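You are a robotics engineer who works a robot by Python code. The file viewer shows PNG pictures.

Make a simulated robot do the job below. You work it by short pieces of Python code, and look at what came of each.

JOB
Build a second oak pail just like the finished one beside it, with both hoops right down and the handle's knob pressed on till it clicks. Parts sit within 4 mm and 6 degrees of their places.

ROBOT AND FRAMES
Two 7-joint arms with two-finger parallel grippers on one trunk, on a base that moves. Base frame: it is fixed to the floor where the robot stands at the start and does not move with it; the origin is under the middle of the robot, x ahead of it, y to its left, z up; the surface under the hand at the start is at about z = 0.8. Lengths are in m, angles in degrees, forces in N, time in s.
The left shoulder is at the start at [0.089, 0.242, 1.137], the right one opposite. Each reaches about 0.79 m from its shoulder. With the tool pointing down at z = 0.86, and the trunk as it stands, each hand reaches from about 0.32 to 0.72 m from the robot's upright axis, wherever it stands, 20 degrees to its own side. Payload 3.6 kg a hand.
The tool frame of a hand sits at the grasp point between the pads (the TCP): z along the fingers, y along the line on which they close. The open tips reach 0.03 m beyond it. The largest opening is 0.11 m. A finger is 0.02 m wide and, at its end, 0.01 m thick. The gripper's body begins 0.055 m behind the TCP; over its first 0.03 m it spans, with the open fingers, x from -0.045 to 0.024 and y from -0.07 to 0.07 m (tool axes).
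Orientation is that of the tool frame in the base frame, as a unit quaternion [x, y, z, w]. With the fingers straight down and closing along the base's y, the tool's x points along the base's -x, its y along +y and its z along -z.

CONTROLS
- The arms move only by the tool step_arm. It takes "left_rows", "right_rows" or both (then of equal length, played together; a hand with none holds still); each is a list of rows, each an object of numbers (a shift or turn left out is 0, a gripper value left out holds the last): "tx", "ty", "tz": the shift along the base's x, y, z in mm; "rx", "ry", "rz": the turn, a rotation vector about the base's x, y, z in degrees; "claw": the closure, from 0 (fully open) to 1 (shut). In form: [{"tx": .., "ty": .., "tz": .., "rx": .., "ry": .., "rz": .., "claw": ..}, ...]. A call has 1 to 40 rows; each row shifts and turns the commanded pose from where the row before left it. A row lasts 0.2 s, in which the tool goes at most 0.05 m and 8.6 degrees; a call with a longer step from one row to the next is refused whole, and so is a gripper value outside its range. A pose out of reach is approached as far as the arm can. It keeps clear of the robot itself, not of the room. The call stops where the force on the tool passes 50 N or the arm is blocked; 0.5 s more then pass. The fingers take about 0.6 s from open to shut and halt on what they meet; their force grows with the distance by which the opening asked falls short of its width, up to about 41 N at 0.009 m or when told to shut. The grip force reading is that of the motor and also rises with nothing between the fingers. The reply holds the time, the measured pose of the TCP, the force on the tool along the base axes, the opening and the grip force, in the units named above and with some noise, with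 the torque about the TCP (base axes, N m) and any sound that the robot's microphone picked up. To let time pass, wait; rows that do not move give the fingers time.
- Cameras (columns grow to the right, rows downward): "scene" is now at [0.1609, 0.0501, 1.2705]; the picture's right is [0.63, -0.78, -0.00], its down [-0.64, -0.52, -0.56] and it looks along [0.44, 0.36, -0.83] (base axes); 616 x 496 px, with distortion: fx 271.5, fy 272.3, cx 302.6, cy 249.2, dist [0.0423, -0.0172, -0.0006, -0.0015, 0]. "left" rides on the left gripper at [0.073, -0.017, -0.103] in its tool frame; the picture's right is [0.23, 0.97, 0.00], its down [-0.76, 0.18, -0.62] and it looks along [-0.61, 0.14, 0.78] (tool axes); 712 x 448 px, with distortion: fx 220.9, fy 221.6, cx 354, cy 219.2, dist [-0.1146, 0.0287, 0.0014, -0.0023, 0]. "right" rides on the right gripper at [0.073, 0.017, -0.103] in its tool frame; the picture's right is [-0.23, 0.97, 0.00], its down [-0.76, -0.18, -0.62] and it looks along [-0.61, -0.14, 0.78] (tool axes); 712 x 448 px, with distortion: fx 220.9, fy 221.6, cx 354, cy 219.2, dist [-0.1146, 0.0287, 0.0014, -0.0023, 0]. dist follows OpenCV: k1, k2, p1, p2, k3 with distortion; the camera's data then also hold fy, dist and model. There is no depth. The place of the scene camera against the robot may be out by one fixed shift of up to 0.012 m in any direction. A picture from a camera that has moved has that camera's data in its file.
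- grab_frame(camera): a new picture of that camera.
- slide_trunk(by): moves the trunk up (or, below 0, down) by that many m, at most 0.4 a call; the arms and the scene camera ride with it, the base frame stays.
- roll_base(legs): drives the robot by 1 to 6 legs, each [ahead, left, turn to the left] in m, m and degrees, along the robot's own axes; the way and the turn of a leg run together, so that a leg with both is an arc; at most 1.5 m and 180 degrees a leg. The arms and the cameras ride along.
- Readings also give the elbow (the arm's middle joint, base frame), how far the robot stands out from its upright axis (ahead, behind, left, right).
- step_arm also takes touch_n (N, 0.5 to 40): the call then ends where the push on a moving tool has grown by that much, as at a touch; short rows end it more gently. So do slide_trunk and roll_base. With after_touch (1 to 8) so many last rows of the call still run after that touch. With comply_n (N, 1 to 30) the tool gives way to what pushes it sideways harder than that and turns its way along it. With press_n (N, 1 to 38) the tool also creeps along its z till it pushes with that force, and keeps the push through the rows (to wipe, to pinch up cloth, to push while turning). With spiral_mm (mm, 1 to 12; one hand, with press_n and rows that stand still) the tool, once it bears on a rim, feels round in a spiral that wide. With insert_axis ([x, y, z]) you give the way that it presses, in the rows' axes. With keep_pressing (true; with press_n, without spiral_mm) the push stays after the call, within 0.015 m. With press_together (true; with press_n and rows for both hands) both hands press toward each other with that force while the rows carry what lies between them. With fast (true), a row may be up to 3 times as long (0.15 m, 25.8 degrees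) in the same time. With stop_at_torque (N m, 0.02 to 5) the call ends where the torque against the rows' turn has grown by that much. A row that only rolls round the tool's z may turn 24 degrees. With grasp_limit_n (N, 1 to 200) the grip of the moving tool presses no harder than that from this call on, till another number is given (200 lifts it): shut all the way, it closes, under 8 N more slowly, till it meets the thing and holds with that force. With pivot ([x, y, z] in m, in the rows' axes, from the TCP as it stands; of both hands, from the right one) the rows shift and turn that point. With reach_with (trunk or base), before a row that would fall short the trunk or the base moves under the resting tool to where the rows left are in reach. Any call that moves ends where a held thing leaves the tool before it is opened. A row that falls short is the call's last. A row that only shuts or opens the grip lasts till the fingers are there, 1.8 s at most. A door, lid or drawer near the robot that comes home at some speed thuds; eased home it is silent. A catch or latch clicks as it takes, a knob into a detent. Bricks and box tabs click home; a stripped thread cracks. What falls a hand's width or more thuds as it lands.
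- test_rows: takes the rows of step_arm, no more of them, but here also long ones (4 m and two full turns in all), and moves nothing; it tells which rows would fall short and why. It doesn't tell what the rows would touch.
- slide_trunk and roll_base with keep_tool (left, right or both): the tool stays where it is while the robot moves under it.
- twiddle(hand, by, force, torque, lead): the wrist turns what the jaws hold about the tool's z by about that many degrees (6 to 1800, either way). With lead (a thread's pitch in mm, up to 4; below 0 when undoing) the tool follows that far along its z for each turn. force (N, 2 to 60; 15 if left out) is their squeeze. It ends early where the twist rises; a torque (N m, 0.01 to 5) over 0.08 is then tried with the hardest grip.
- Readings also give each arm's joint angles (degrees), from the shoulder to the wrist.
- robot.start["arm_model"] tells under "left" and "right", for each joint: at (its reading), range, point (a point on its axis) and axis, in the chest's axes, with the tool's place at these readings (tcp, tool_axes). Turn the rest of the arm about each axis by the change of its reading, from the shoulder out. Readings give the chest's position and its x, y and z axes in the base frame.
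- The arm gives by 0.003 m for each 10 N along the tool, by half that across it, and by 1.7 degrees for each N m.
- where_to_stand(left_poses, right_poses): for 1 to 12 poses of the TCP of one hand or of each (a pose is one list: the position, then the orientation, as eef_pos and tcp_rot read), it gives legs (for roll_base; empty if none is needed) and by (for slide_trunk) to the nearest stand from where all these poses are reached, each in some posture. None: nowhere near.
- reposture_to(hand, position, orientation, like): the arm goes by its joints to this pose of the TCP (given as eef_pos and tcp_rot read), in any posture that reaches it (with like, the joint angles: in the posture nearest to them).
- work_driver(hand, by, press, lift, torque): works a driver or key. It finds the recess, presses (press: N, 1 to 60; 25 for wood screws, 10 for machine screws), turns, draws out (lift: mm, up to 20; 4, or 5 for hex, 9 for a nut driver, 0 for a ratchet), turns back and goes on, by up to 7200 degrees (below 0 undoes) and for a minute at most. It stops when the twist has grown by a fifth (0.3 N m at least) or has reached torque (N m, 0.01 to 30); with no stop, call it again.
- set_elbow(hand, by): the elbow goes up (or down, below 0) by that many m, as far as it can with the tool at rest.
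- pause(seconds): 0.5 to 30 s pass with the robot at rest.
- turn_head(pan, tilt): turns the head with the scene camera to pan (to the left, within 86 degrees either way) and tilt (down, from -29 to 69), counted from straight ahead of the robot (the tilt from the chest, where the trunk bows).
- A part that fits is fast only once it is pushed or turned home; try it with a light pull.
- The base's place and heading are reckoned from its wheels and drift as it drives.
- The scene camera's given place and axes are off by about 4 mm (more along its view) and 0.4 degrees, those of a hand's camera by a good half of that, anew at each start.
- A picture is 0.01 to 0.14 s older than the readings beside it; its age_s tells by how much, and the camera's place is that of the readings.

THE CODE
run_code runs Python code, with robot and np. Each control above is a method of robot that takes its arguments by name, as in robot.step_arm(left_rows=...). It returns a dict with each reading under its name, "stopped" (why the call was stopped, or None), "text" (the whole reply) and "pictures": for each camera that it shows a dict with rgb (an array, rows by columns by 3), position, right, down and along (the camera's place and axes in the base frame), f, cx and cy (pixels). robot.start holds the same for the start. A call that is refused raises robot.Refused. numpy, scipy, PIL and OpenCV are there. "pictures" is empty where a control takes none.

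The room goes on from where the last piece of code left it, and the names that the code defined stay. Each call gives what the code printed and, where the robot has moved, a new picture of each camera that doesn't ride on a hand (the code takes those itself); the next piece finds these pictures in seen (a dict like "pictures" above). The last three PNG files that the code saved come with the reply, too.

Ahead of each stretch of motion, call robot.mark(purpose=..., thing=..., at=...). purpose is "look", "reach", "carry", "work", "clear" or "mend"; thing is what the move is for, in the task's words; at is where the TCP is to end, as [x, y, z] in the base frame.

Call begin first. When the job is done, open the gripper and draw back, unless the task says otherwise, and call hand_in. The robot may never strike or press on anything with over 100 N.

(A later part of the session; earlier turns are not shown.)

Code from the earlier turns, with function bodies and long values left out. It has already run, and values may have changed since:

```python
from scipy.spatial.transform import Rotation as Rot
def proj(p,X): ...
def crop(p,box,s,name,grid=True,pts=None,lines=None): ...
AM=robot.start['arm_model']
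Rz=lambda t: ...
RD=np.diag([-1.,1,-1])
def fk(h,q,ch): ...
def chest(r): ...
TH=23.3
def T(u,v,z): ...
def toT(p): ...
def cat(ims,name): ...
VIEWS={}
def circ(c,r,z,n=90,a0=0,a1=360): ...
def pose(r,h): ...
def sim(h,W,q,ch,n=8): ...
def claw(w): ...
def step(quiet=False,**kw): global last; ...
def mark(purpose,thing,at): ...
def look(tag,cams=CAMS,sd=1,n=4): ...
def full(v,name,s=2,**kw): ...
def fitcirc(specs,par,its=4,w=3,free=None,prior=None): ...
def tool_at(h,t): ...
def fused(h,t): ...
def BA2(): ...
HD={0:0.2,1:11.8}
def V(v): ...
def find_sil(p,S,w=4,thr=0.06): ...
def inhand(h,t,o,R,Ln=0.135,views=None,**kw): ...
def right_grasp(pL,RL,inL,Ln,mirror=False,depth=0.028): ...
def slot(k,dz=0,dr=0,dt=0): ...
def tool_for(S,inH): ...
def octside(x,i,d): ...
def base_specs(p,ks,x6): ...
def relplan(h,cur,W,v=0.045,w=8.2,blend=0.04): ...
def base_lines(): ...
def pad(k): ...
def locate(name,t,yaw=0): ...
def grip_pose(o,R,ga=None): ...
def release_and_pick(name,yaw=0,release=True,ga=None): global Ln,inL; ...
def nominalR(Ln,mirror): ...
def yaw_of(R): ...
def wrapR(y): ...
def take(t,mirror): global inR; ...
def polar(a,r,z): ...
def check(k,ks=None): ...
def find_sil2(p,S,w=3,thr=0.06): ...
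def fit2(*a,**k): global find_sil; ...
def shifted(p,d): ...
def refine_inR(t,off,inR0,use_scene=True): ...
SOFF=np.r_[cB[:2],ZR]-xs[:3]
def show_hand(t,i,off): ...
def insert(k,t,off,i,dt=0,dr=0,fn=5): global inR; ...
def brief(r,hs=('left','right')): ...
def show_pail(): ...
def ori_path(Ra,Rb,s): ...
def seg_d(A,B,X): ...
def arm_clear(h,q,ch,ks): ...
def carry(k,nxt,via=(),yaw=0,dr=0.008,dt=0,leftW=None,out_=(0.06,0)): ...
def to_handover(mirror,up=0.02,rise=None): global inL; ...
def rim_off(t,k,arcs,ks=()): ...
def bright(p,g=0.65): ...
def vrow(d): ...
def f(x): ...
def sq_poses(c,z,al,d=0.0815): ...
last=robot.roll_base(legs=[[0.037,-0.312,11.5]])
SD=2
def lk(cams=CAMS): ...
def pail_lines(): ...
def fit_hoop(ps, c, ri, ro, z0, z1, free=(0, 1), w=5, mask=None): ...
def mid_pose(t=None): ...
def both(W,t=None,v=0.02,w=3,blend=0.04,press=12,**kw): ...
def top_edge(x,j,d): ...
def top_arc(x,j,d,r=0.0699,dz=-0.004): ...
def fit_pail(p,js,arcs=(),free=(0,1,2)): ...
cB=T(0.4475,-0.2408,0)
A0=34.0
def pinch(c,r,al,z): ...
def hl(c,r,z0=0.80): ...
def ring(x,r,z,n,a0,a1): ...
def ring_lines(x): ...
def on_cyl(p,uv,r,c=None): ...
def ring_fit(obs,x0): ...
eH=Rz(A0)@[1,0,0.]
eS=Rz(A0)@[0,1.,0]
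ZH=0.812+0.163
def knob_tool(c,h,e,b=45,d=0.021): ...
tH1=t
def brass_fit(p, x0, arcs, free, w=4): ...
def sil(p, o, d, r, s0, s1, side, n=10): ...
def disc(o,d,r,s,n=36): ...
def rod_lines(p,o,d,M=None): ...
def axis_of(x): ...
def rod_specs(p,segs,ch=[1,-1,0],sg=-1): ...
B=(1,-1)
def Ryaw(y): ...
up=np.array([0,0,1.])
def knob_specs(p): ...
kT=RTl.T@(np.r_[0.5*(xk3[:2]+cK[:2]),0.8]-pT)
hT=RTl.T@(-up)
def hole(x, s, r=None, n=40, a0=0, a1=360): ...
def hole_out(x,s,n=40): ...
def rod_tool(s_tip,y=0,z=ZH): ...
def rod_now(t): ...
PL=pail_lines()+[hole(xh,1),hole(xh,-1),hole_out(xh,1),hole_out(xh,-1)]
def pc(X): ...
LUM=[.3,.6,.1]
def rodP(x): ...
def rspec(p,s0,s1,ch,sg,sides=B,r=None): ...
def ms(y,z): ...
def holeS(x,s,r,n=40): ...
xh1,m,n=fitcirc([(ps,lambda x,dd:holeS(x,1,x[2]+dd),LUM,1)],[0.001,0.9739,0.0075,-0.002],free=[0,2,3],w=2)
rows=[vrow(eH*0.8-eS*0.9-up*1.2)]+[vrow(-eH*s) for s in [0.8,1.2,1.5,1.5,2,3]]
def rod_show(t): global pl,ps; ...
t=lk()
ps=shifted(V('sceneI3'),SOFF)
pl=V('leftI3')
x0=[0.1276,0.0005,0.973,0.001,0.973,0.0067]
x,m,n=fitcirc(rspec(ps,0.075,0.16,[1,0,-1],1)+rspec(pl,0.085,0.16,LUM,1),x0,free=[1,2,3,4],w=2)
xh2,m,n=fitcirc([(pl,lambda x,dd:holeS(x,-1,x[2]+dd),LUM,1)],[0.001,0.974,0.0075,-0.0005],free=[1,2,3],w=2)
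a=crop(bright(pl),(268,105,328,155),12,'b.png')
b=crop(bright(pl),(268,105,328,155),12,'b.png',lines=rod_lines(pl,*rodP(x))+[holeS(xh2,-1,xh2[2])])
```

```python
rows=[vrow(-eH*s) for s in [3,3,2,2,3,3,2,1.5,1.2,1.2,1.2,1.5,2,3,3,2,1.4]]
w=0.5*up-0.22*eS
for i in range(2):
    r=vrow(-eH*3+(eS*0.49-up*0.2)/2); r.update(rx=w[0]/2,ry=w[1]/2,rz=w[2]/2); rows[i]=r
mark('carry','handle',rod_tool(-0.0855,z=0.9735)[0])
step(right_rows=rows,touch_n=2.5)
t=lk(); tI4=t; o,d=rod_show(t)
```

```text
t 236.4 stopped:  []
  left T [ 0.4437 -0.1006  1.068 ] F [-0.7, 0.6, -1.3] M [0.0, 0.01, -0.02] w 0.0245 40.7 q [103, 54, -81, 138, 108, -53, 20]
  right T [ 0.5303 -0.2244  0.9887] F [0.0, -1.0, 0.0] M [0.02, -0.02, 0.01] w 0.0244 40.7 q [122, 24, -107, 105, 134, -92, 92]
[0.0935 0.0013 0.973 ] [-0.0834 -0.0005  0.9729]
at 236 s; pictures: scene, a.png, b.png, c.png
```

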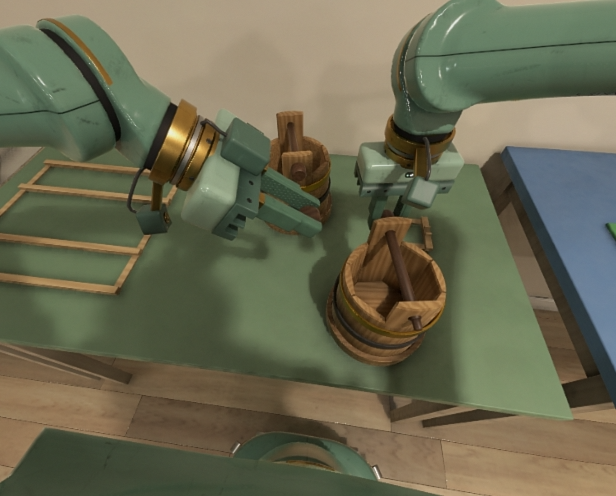

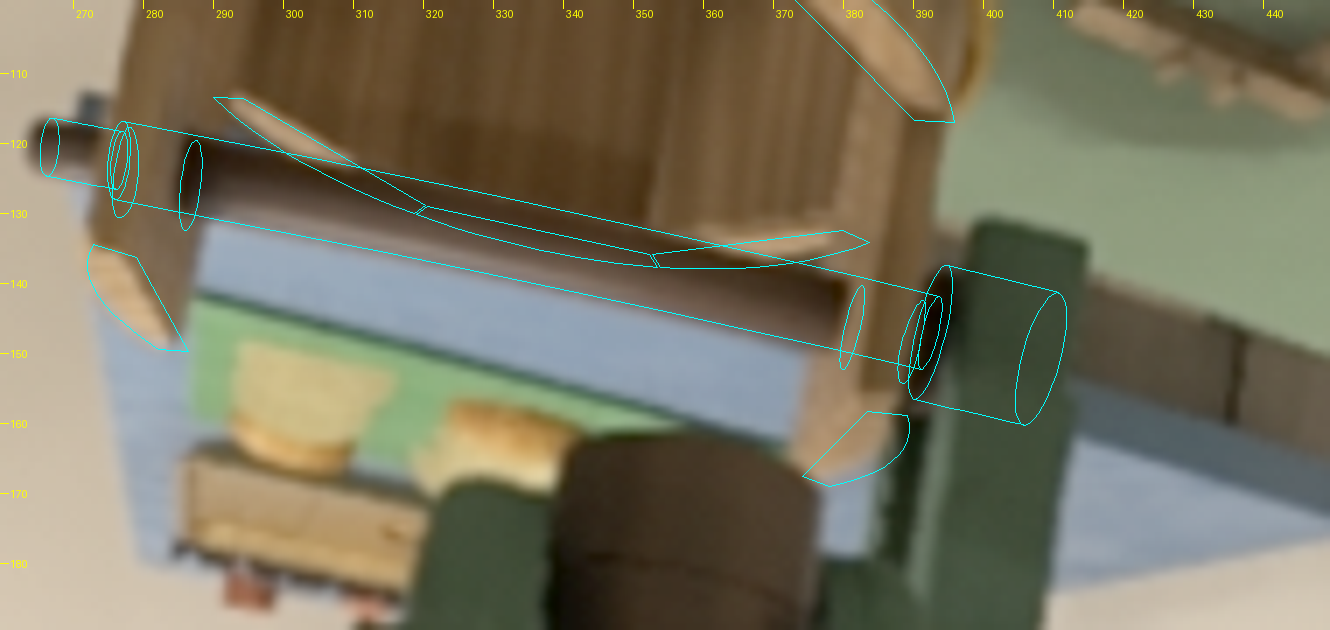

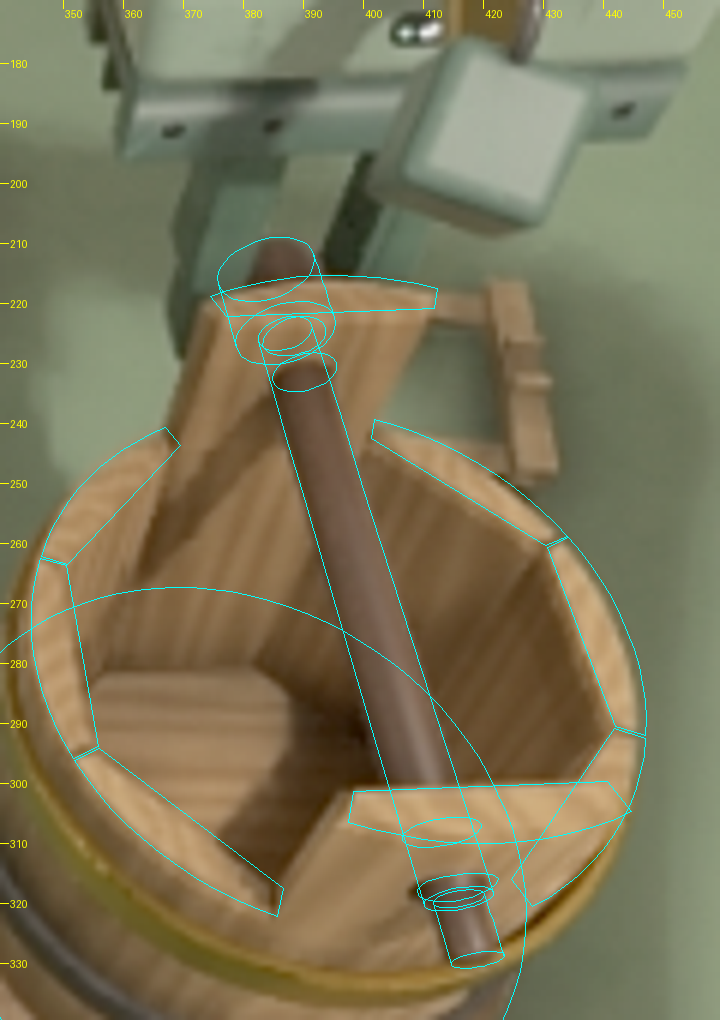

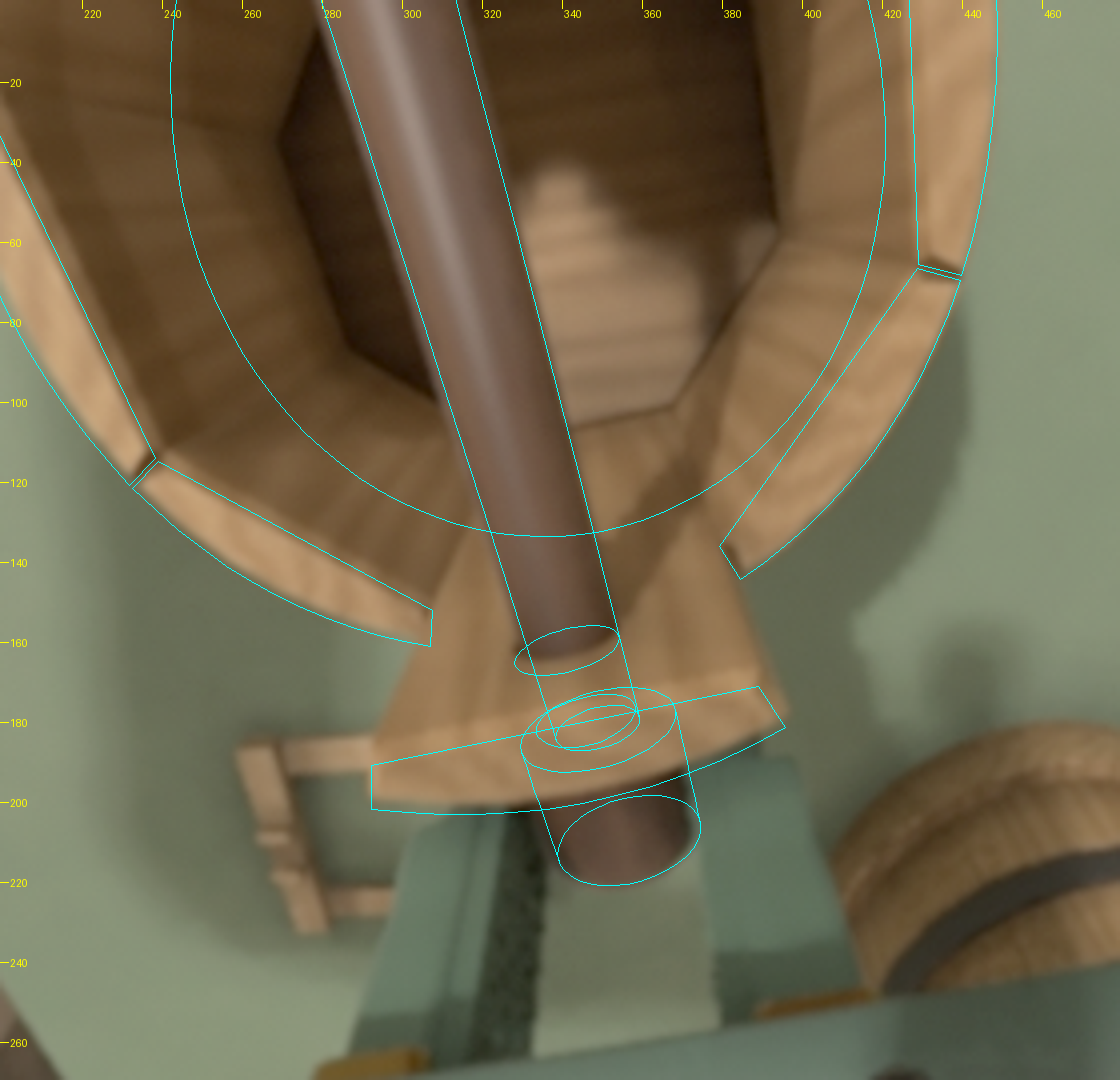

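```python
ZR_=0.9738
def knob_pose(s_face,el,y=0.001,z=ZR_):
    e=-eS*np.cos(np.radians(el))-up*np.sin(np.radians(el))
    R=knob_tool(np.zeros(3),eH,e)[1]
    return np.r_[cB[:2],z]+eS*y+eH*s_face-R@kT,R
def mid_pose(s=-0.02,y=0.001,dz=0.02): return np.r_[cB[:2],ZR_+dz]+eS*y+eH*s,Rz(A0)@RD
chN=chest(last)
pR,RR=pose(last,'right'); pL,RL=pose(last,'left')
print(AM['left']['range'])
for du,dv in [(-0.14,0),(-0.18,0),(-0.22,0),(-0.18,-0.08),(-0.18,0.06)]:
    D=T(du,dv,0); ch=(chN[0]+D,chN[1])
    print(du,dv,'R',sim('right',[(pR+D+[0,0,.055],RR),mid_pose()],last['right_joint angles'],ch))
    for el in (15,30):
        s_=sim('left',[(pL+D,RL),knob_pose(-0.10,el),knob_pose(-0.07,el)],last['left_joint angles'],ch)
        pts=fk('left',s_[0][0],ch)[2]
        print('    el',el,s_,'wrist rel',(toT(pts[5]-D)-[0.065,-0.152,0]).round(2))
q=lambda P:np.r_[P[0],Rot.from_matrix(P[1]).as_quat()].tolist()
print(robot.where_to_stand(left_poses=[q(knob_pose(-0.12,25)),q(knob_pose(-0.07,25))],right_poses=[q(mid_pose())])['text'])
```

```text
[[-66.0, 170.0], [-23.0, 147.0], [-147.0, 147.0], [2.0, 144.0], [-164.0, 164.0], [-164.0, 164.0], [-172.0, 172.0]]
-0.14 0 R [([114, 26, -99, 97, 134, -103, 91], np.float64(0.0), 22, [0.3, -0.5, 1.2])]
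    el 15 [([90, 4, -111, 130, 27, -116, 38], np.float64(0.01), 1, [0.32, 0.09, 1.07]), ([85, 10, -106, 128, 20, -105, 26], np.float64(0.0), 14, [0.31, 0.12, 1.05])] wrist rel [0.23 0.   1.01]
    el 30 [([104, -1, -112, 130, 50, -116, 38], np.float64(0.0), 3, [0.33, 0.06, 1.14]), ([98, 5, -107, 127, 43, -109, 25], np.float64(0.0), 14, [0.33, 0.09, 1.11])] wrist rel [ 0.24 -0.01  1.05]
-0.18 0 R [([112, 23, -98, 86, 134, -106, 85], np.float64(0.0), 22, [0.27, -0.49, 1.19])]
    el 15 [([91, 8, -110, 125, 22, -103, 32], np.float64(0.0), 3, [0.28, 0.11, 1.08]), ([86, 13, -104, 122, 16, -93, 22], np.float64(0.0), 19, [0.27, 0.13, 1.05])] wrist rel [0.28 0.   1.01]
    el 30 [([101, 4, -109, 125, 43, -105, 26], np.float64(0.0), 5, [0.29, 0.08, 1.13]), ([95, 9, -104, 122, 37, -98, 14], np.float64(0.0), 19, [0.28, 0.11, 1.1])] wrist rel [ 0.28 -0.01  1.05]
-0.22 0 R [([110, 18, -96, 73, 134, -109, 79], np.float64(0.0), 22, [0.24, -0.46, 1.18])]
    el 15 [([90, 11, -106, 120, 17, -92, 25], np.float64(0.0), 5, [0.24, 0.12, 1.07]), ([86, 14, -100, 116, 13, -83, 15], np.float64(0.0), 25, [0.23, 0.14, 1.05])] wrist rel [0.31 0.   1.01]
    el 30 [([99, 8, -106, 120, 37, -94, 16], np.float64(0.0), 7, [0.25, 0.1, 1.12]), ([93, 11, -100, 116, 33, -88, 5], np.float64(0.0), 25, [0.24, 0.12, 1.09])] wrist rel [ 0.32 -0.01  1.05]
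-0.18 -0.08 R [([111, 9, -96, 76, 134, -106, 89], np.float64(0.0), 22, [0.28, -0.49, 1.19])]
    el 15 [([78, 28, -101, 137, 10, -93, 14], np.float64(0.019), 1, [0.24, 0.13, 1.02]), ([76, 30, -95, 133, 8, -83, 7], np.float64(0.0), 8, [0.23, 0.14, 1.02])] wrist rel [0.27 0.09 1.01]
    el 30 [([95, 22, -107, 138, 34, -102, 17], np.float64(0.0), 1, [0.27, 0.1, 1.1]), ([90, 26, -101, 134, 30, -93, 6], np.float64(0.0), 7, [0.26, 0.12, 1.08])] wrist rel [0.28 0.07 1.05]
-0.18 0.06 R [([112, 32, -98, 91, 133, -106, 81], np.float64(0.0), 22, [0.25, -0.47, 1.19])]
    el 15 [([95, -4, -110, 115, 28, -103, 36], np.float64(0.0), 4, [0.28, 0.1, 1.09]), ([88, 1, -104, 112, 20, -94, 24], np.float64(0.0), 20, [0.28, 0.13, 1.06])] wrist rel [ 0.27 -0.06  1.02]
    el 30 [([104, -7, -109, 114, 46, -102, 28], np.float64(0.0), 6, [0.28, 0.08, 1.14]), ([95, -2, -103, 111, 39, -97, 14], np.float64(0.0), 17, [0.28, 0.11, 1.1])] wrist rel [ 0.28 -0.07  1.05]
legs: [[-0.075, 0.0, 0.0]]
by: 0.2
at 236 s; pictures: scene
```

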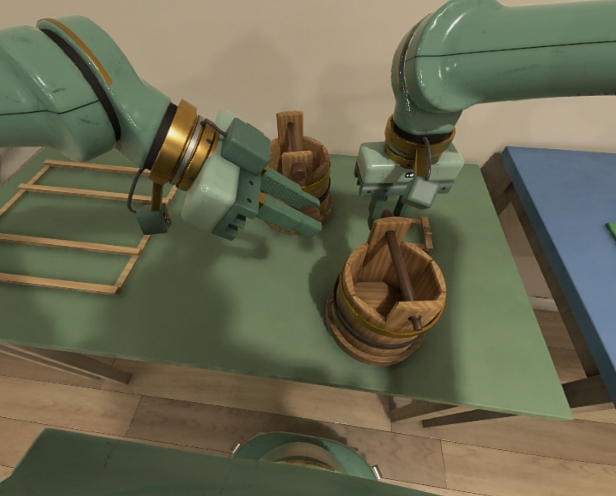

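```python
foot=[circ(T(-0.155,-0.152,0),0.36,0.0)]
sc=[]
for v in VIEWS:
    if VIEWS[v][1]=='scene': continue
    try: p=V(v)
    except Exception as e: continue
    uv=proj(p,circ(T(-0.155,-0.152,0),0.36,0.0,40,TH+100,TH+260))
    ok=(uv[:,0]>0)&(uv[:,0]<712)&(uv[:,1]>0)&(uv[:,1]<448)&~((uv[:,1]>240)&(uv[:,0]>140)&(uv[:,0]<580))
    sc.append((int(ok.sum()),v))
print(sorted(sc)[::-1][:12])
best=[v for n_,v in sorted(sc)[::-1][:12]]
for v,nm in zip([best[0],best[4],'right'+tH1],['a.png','b.png','c.png']): full(v,nm,s=2,lines=foot)
```

```text
[(40, 'right64'), (40, 'right52'), (40, 'right48'), (40, 'right38'), (40, 'right36'), (40, 'left51'), (40, 'left50'), (40, 'left49'), (40, 'left4'), (38, 'right47'), (38, 'right45'), (37, 'right46')]
at 236 s; pictures: a.png, b.png, c.png
```

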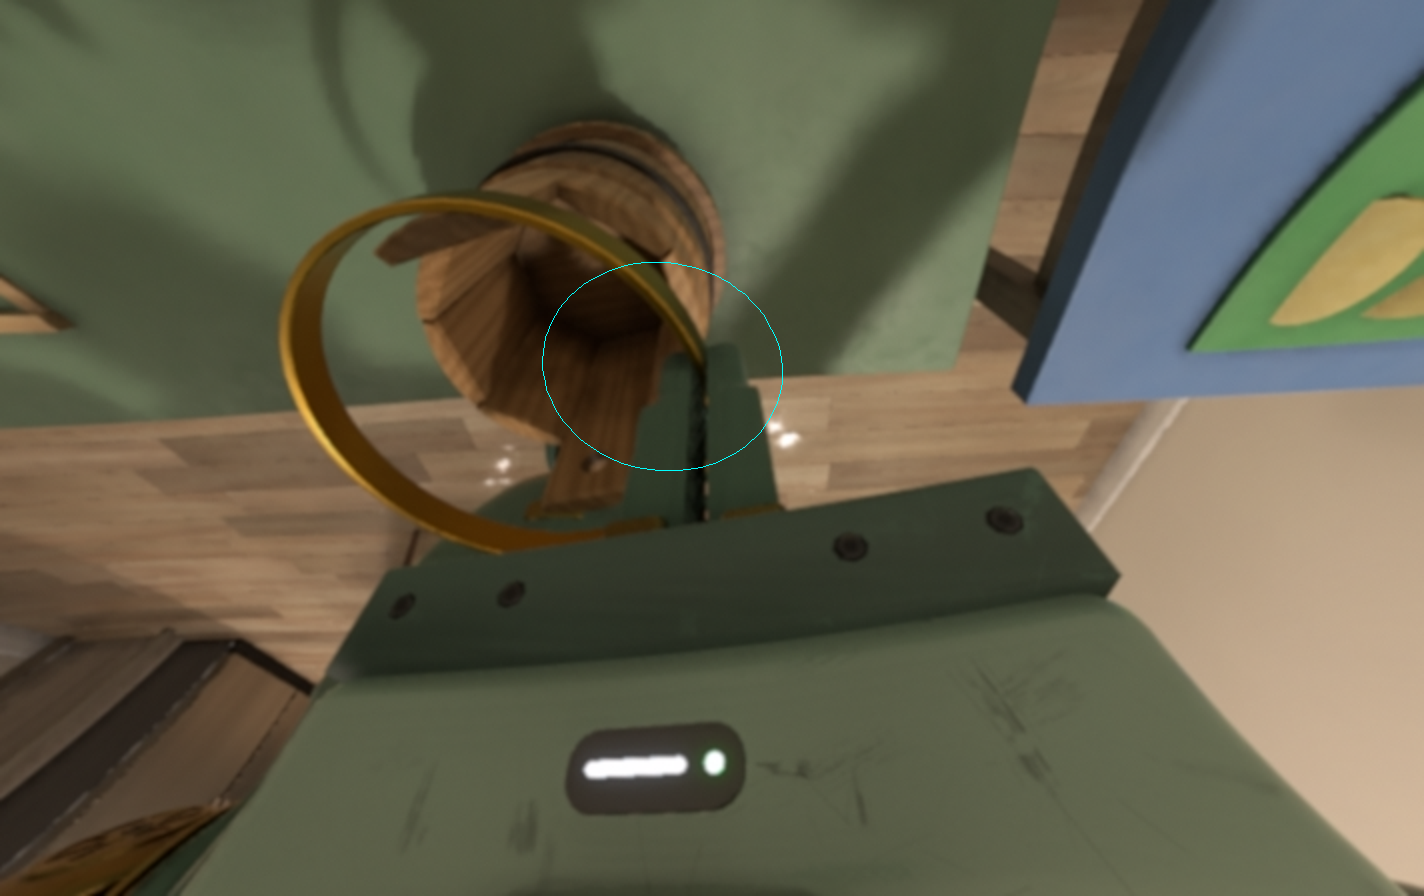

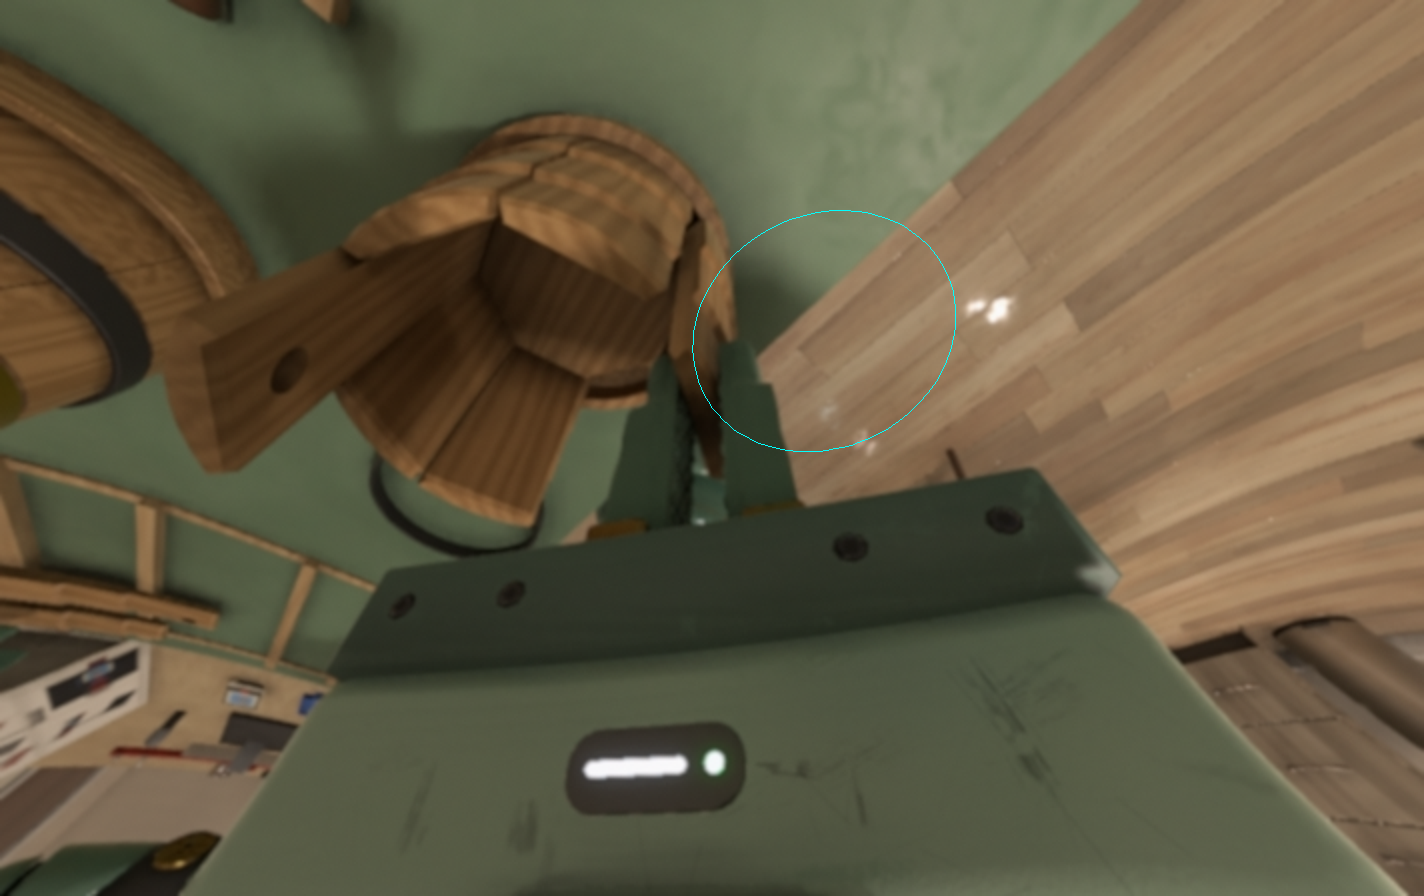

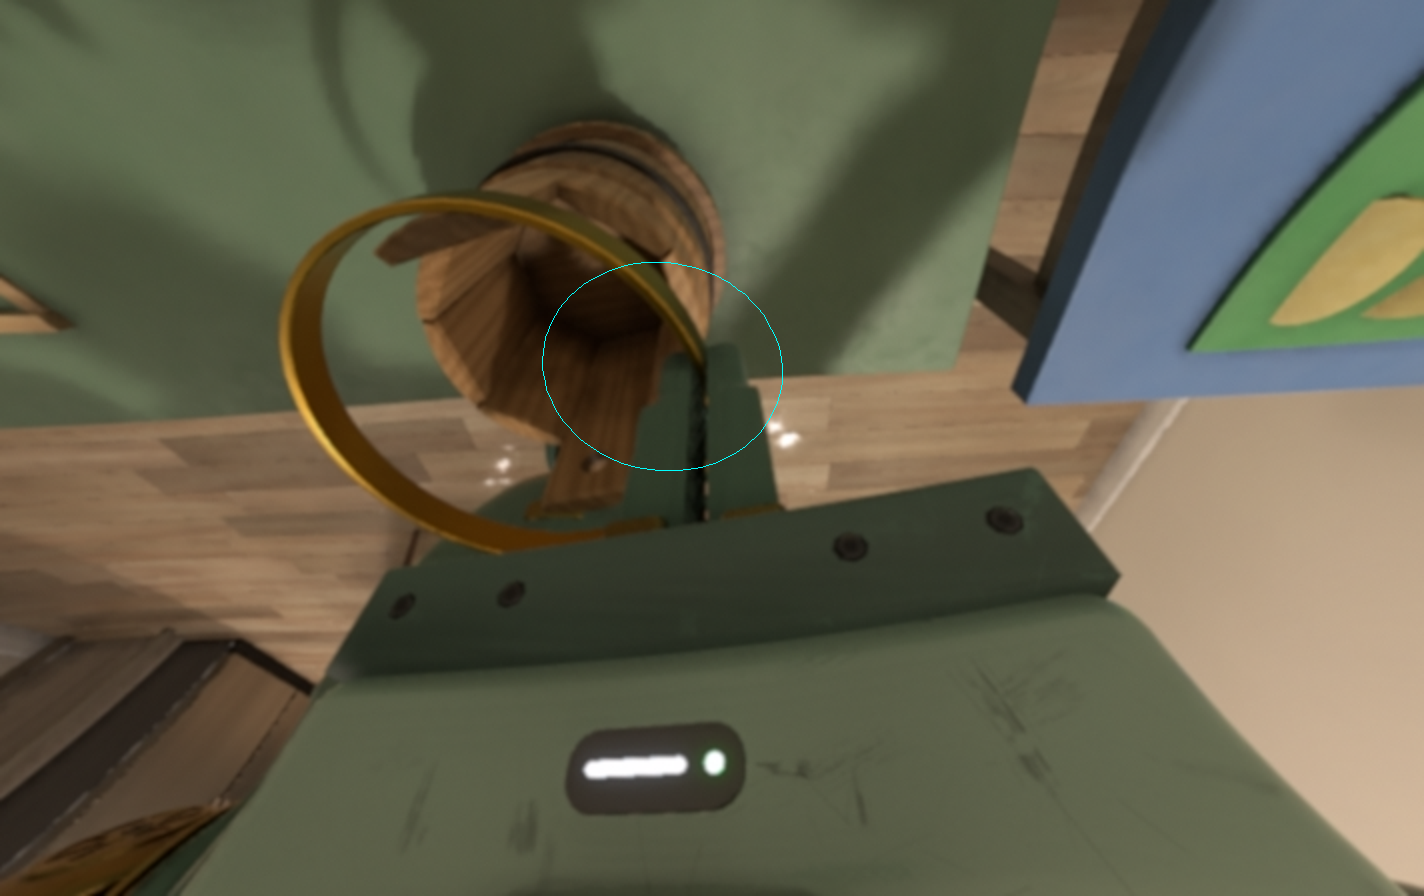

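```python
step(right_rows=[vrow(-eH*1.5)],quiet=True)
pR,RR=pose(last,'right')
mark('clear','handle',pR+eH*0.002+[0,0,0.057])
step(right_rows=[{'claw':claw(0.036)},vrow(eH*2+up*8),vrow(up*19),vrow(up*20),vrow(up*10)])
t=lk(); tI5=t
crop(bright(V('left'+t)),(250,95,430,185),7,'a.png')
pL,RL=pose(last,'left')
mark('carry','knob',pL+T(-0.22,0,0))
last=robot.roll_base(legs=[[-0.22,0,0]]); brief(last); print(last['robot x, y, heading'])
```

```text
t 238.8 stopped:  []
  left T [ 0.4438 -0.1006  1.0679] F [-0.2, 0.8, -0.9] M [-0.02, -0.01, 0.02] w 0.0245 40.7 q [103, 54, -81, 138, 108, -53, 20]
  right T [ 0.5291 -0.2243  1.0469] F [-0.1, 0.1, -0.4] M [0.0, 0.02, 0.0] w 0.0364 0.0 q [128, 24, -105, 103, 143, -97, 92]
t 240.9 stopped:  []
  left T [ 0.2297 -0.1004  1.0693] F [0.1, 0.2, -0.2] M [-0.02, 0.0, 0.01] w 0.0245 40.9 q [103, 54, -81, 138, 108, -53, 20]
  right T [ 0.315  -0.224   1.0466] F [0.5, 0.7, -0.1] M [-0.05, -0.02, -0.04] w 0.0364 0.0 q [128, 24, -105, 102, 143, -97, 92]
[-0.0778, -0.2004, 23.7]
at 241 s; pictures: scene, a.png
```

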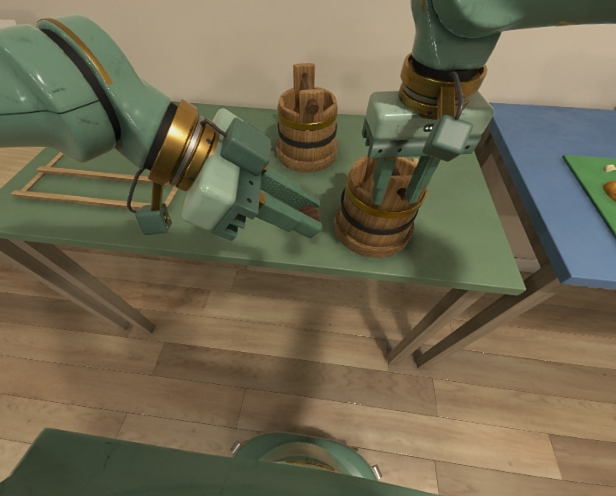

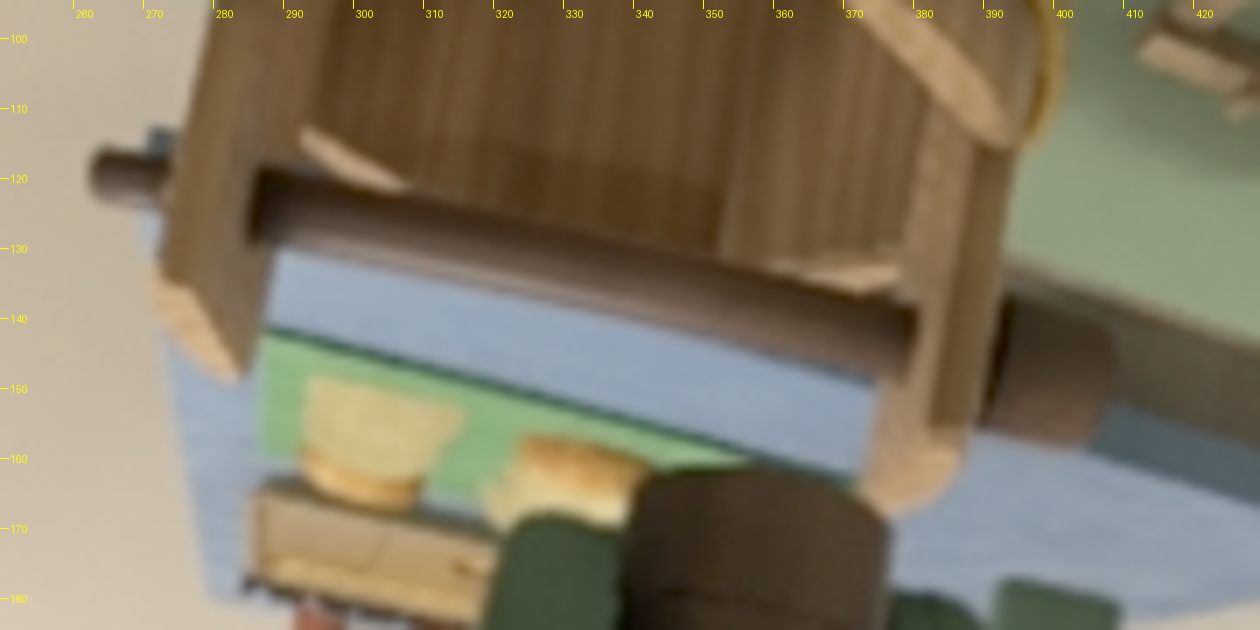

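```python
ca=np.array(last['chest axes']); hd=np.degrees(np.arctan2(-ca[1][0],ca[1][1])); print(hd, yaw_of(pose(last,'right')[1]))
try: HD[3]=hd
except IndexError: HD.append(hd)
SD=3
t=lk(); tJ1=t
xRod=[0.0915,0.001,0.9735,0.001,0.9735,0.0067]
def PLn(): return pail_lines()+[hole_out([0,0.974,0.0075],-1)]
p=V('right'+t); crop(bright(p),(220,100,500,270),5,'a.png',lines=rod_lines(p,*rodP(xRod))+PLn())
p=V('left'+t); crop(bright(p),(380,0,660,220),5,'b.png',lines=rod_lines(p,*rodP(xRod))+PLn())
p=shifted(V('scene'+t),SOFF); crop(bright(p),(320,130,450,270),7,'c.png',lines=rod_lines(p,*rodP(xRod))+PLn())
```

```text
23.504048744272666 11.503775834560091
at 241 s; pictures: a.png, b.png, c.png
```

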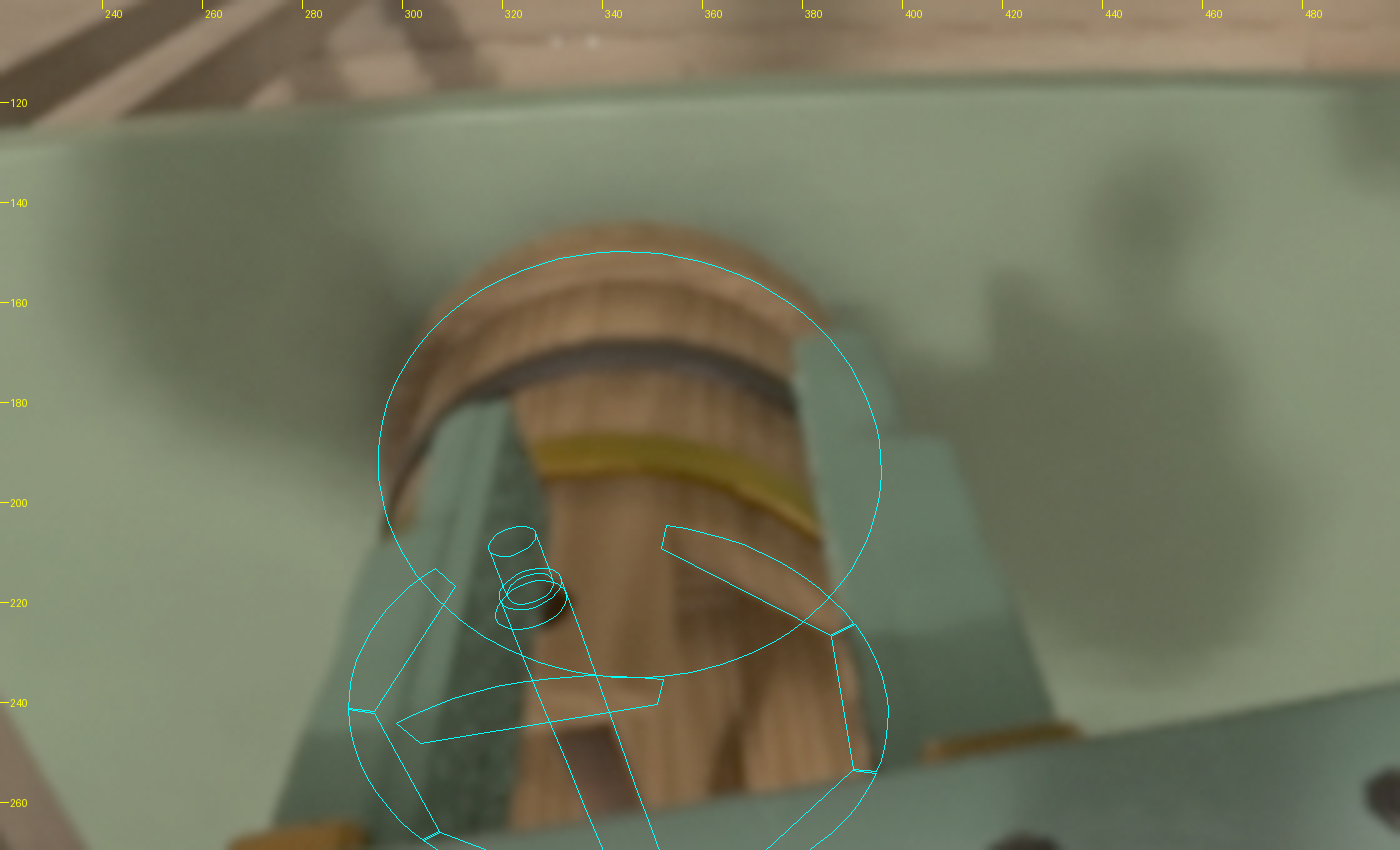

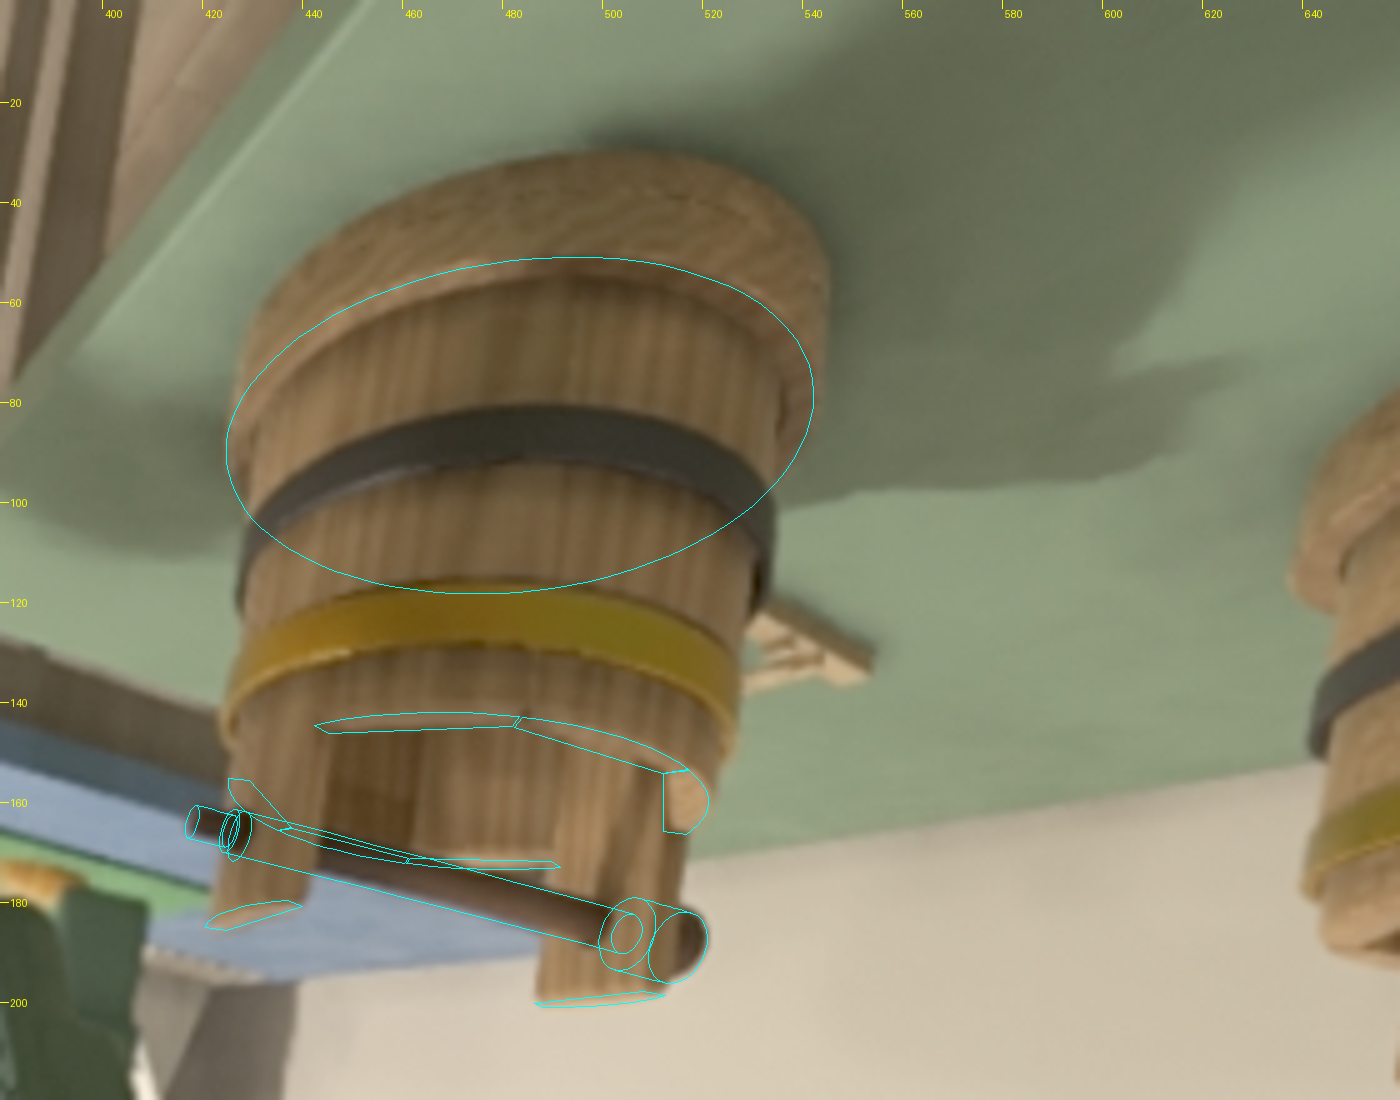

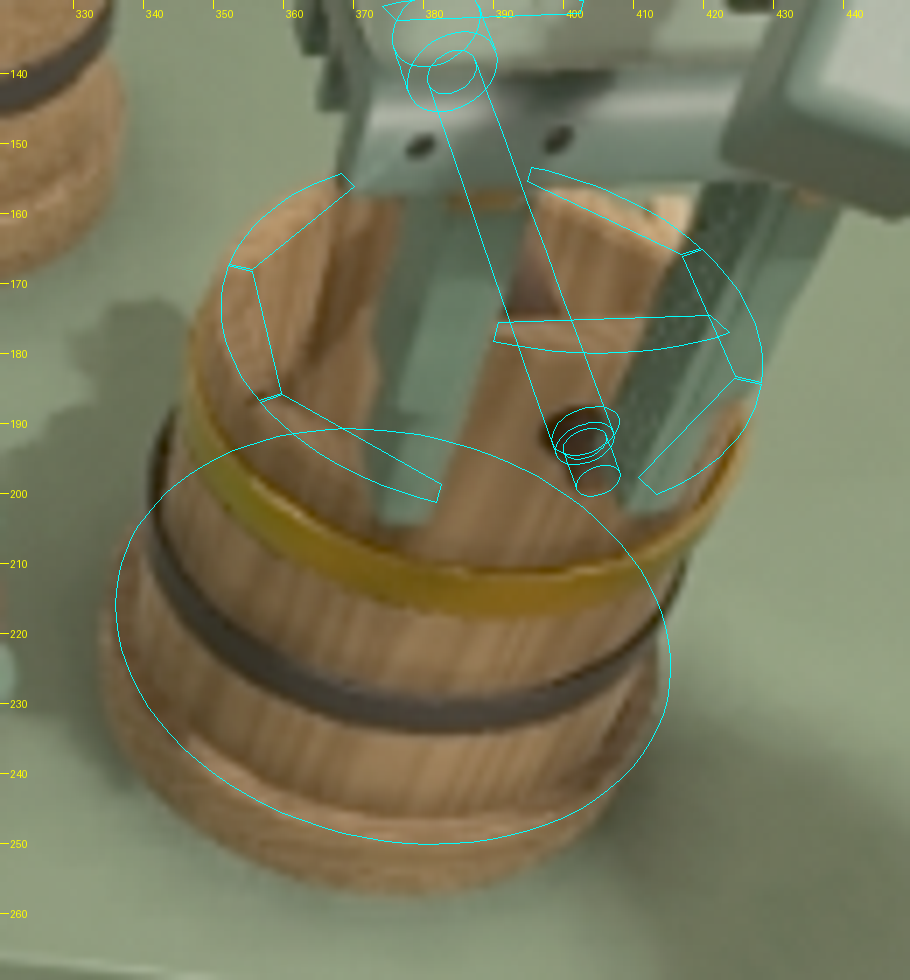

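```python
EL=20
pR,RR=fused('right',tJ1); pL,RL=fused('left',tJ1)
pM,RM=mid_pose(-0.021,0.001)
WR=[(pM+[0,0,0.052]-eH*0.003,RM),(pM,RM)]
P1=knob_pose(-0.125,EL); P2=knob_pose(-0.096,EL)
WL=[P1,P2]
k=pad({'right_rows':relplan('right',(pR,RR),WR,v=0.025,blend=0.02),'left_rows':relplan('left',(pL,RL),WL,v=0.02,w=7,blend=0.02)})
print(len(k['left_rows'])); r=robot.test_rows(**k); print(r['text'][:600])
P=pR+np.cumsum([[r.get(a,0) for a in ('tx','ty','tz')] for r in k['right_rows']],0)/1000
print([pc(q_).tolist() for q_ in P[:9]])
```

```text
16
every row is in reach
[[-0.1168, 0.0372, 1.0464], [-0.0961, 0.0292, 1.0463], [-0.0754, 0.0211, 1.0461], [-0.0546, 0.013, 1.046], [-0.034, 0.0049, 1.0445], [-0.023, 0.001, 1.0271], [-0.0216, 0.001, 1.0049], [-0.021, 0.001, 0.9938], [-0.021, 0.001, 0.9938]]
at 241 s; pictures: scene
```

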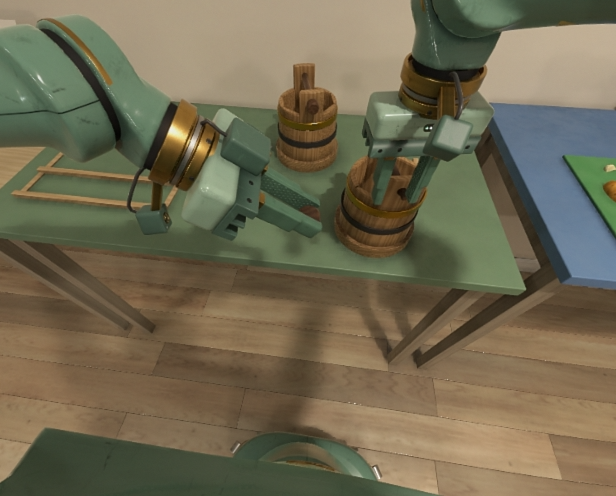

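```python
mark('carry','knob',P2[0])
step(**k)
t=lk(); tJ2=t
KN=[(0,0.0205,0.0125)]
def knob_now(t):
    p,R=tool_at('left',t); return p+R@kT,-(R@hT)
def knob_show(t,xRod):
    ko,kd=knob_now(t); print('knob face',pc(ko),'back',pc(ko+kd*0.0205))
    p=V('right'+t); crop(bright(p),(190,0,450,250),5,'a.png',lines=rod_lines(p,*rodP(xRod))+PLn()+rod_lines(p,ko,kd,KN))
    p=V('left'+t); crop(bright(p),(290,50,430,230),7,'b.png',lines=rod_lines(p,*rodP(xRod))+PLn()+rod_lines(p,ko,kd,KN))
    p=shifted(V('scene'+t),SOFF); crop(bright(p),(300,80,480,280),5,'c.png',lines=rod_lines(p,*rodP(xRod))+rod_lines(p,ko,kd,KN))
knob_show(t,xRod)
```

```text
t 244.6 stopped:  []
  left T [ 0.3198 -0.2495  0.9796] F [-0.5, -0.6, -0.3] M [-0.02, 0.03, -0.01] w 0.0245 41.0 q [101, 8, -113, 120, 26, -94, 31]
  right T [ 0.4254 -0.2416  0.9935] F [-0.9, -0.4, -0.5] M [0.0, 0.0, -0.02] w 0.0364 0.1 q [116, 18, -106, 76, 137, -100, 75]
knob face [-0.0949  0.0015  0.9732] back [-0.1154  0.0014  0.9731]
at 245 s; pictures: scene, a.png, b.png, c.png
```

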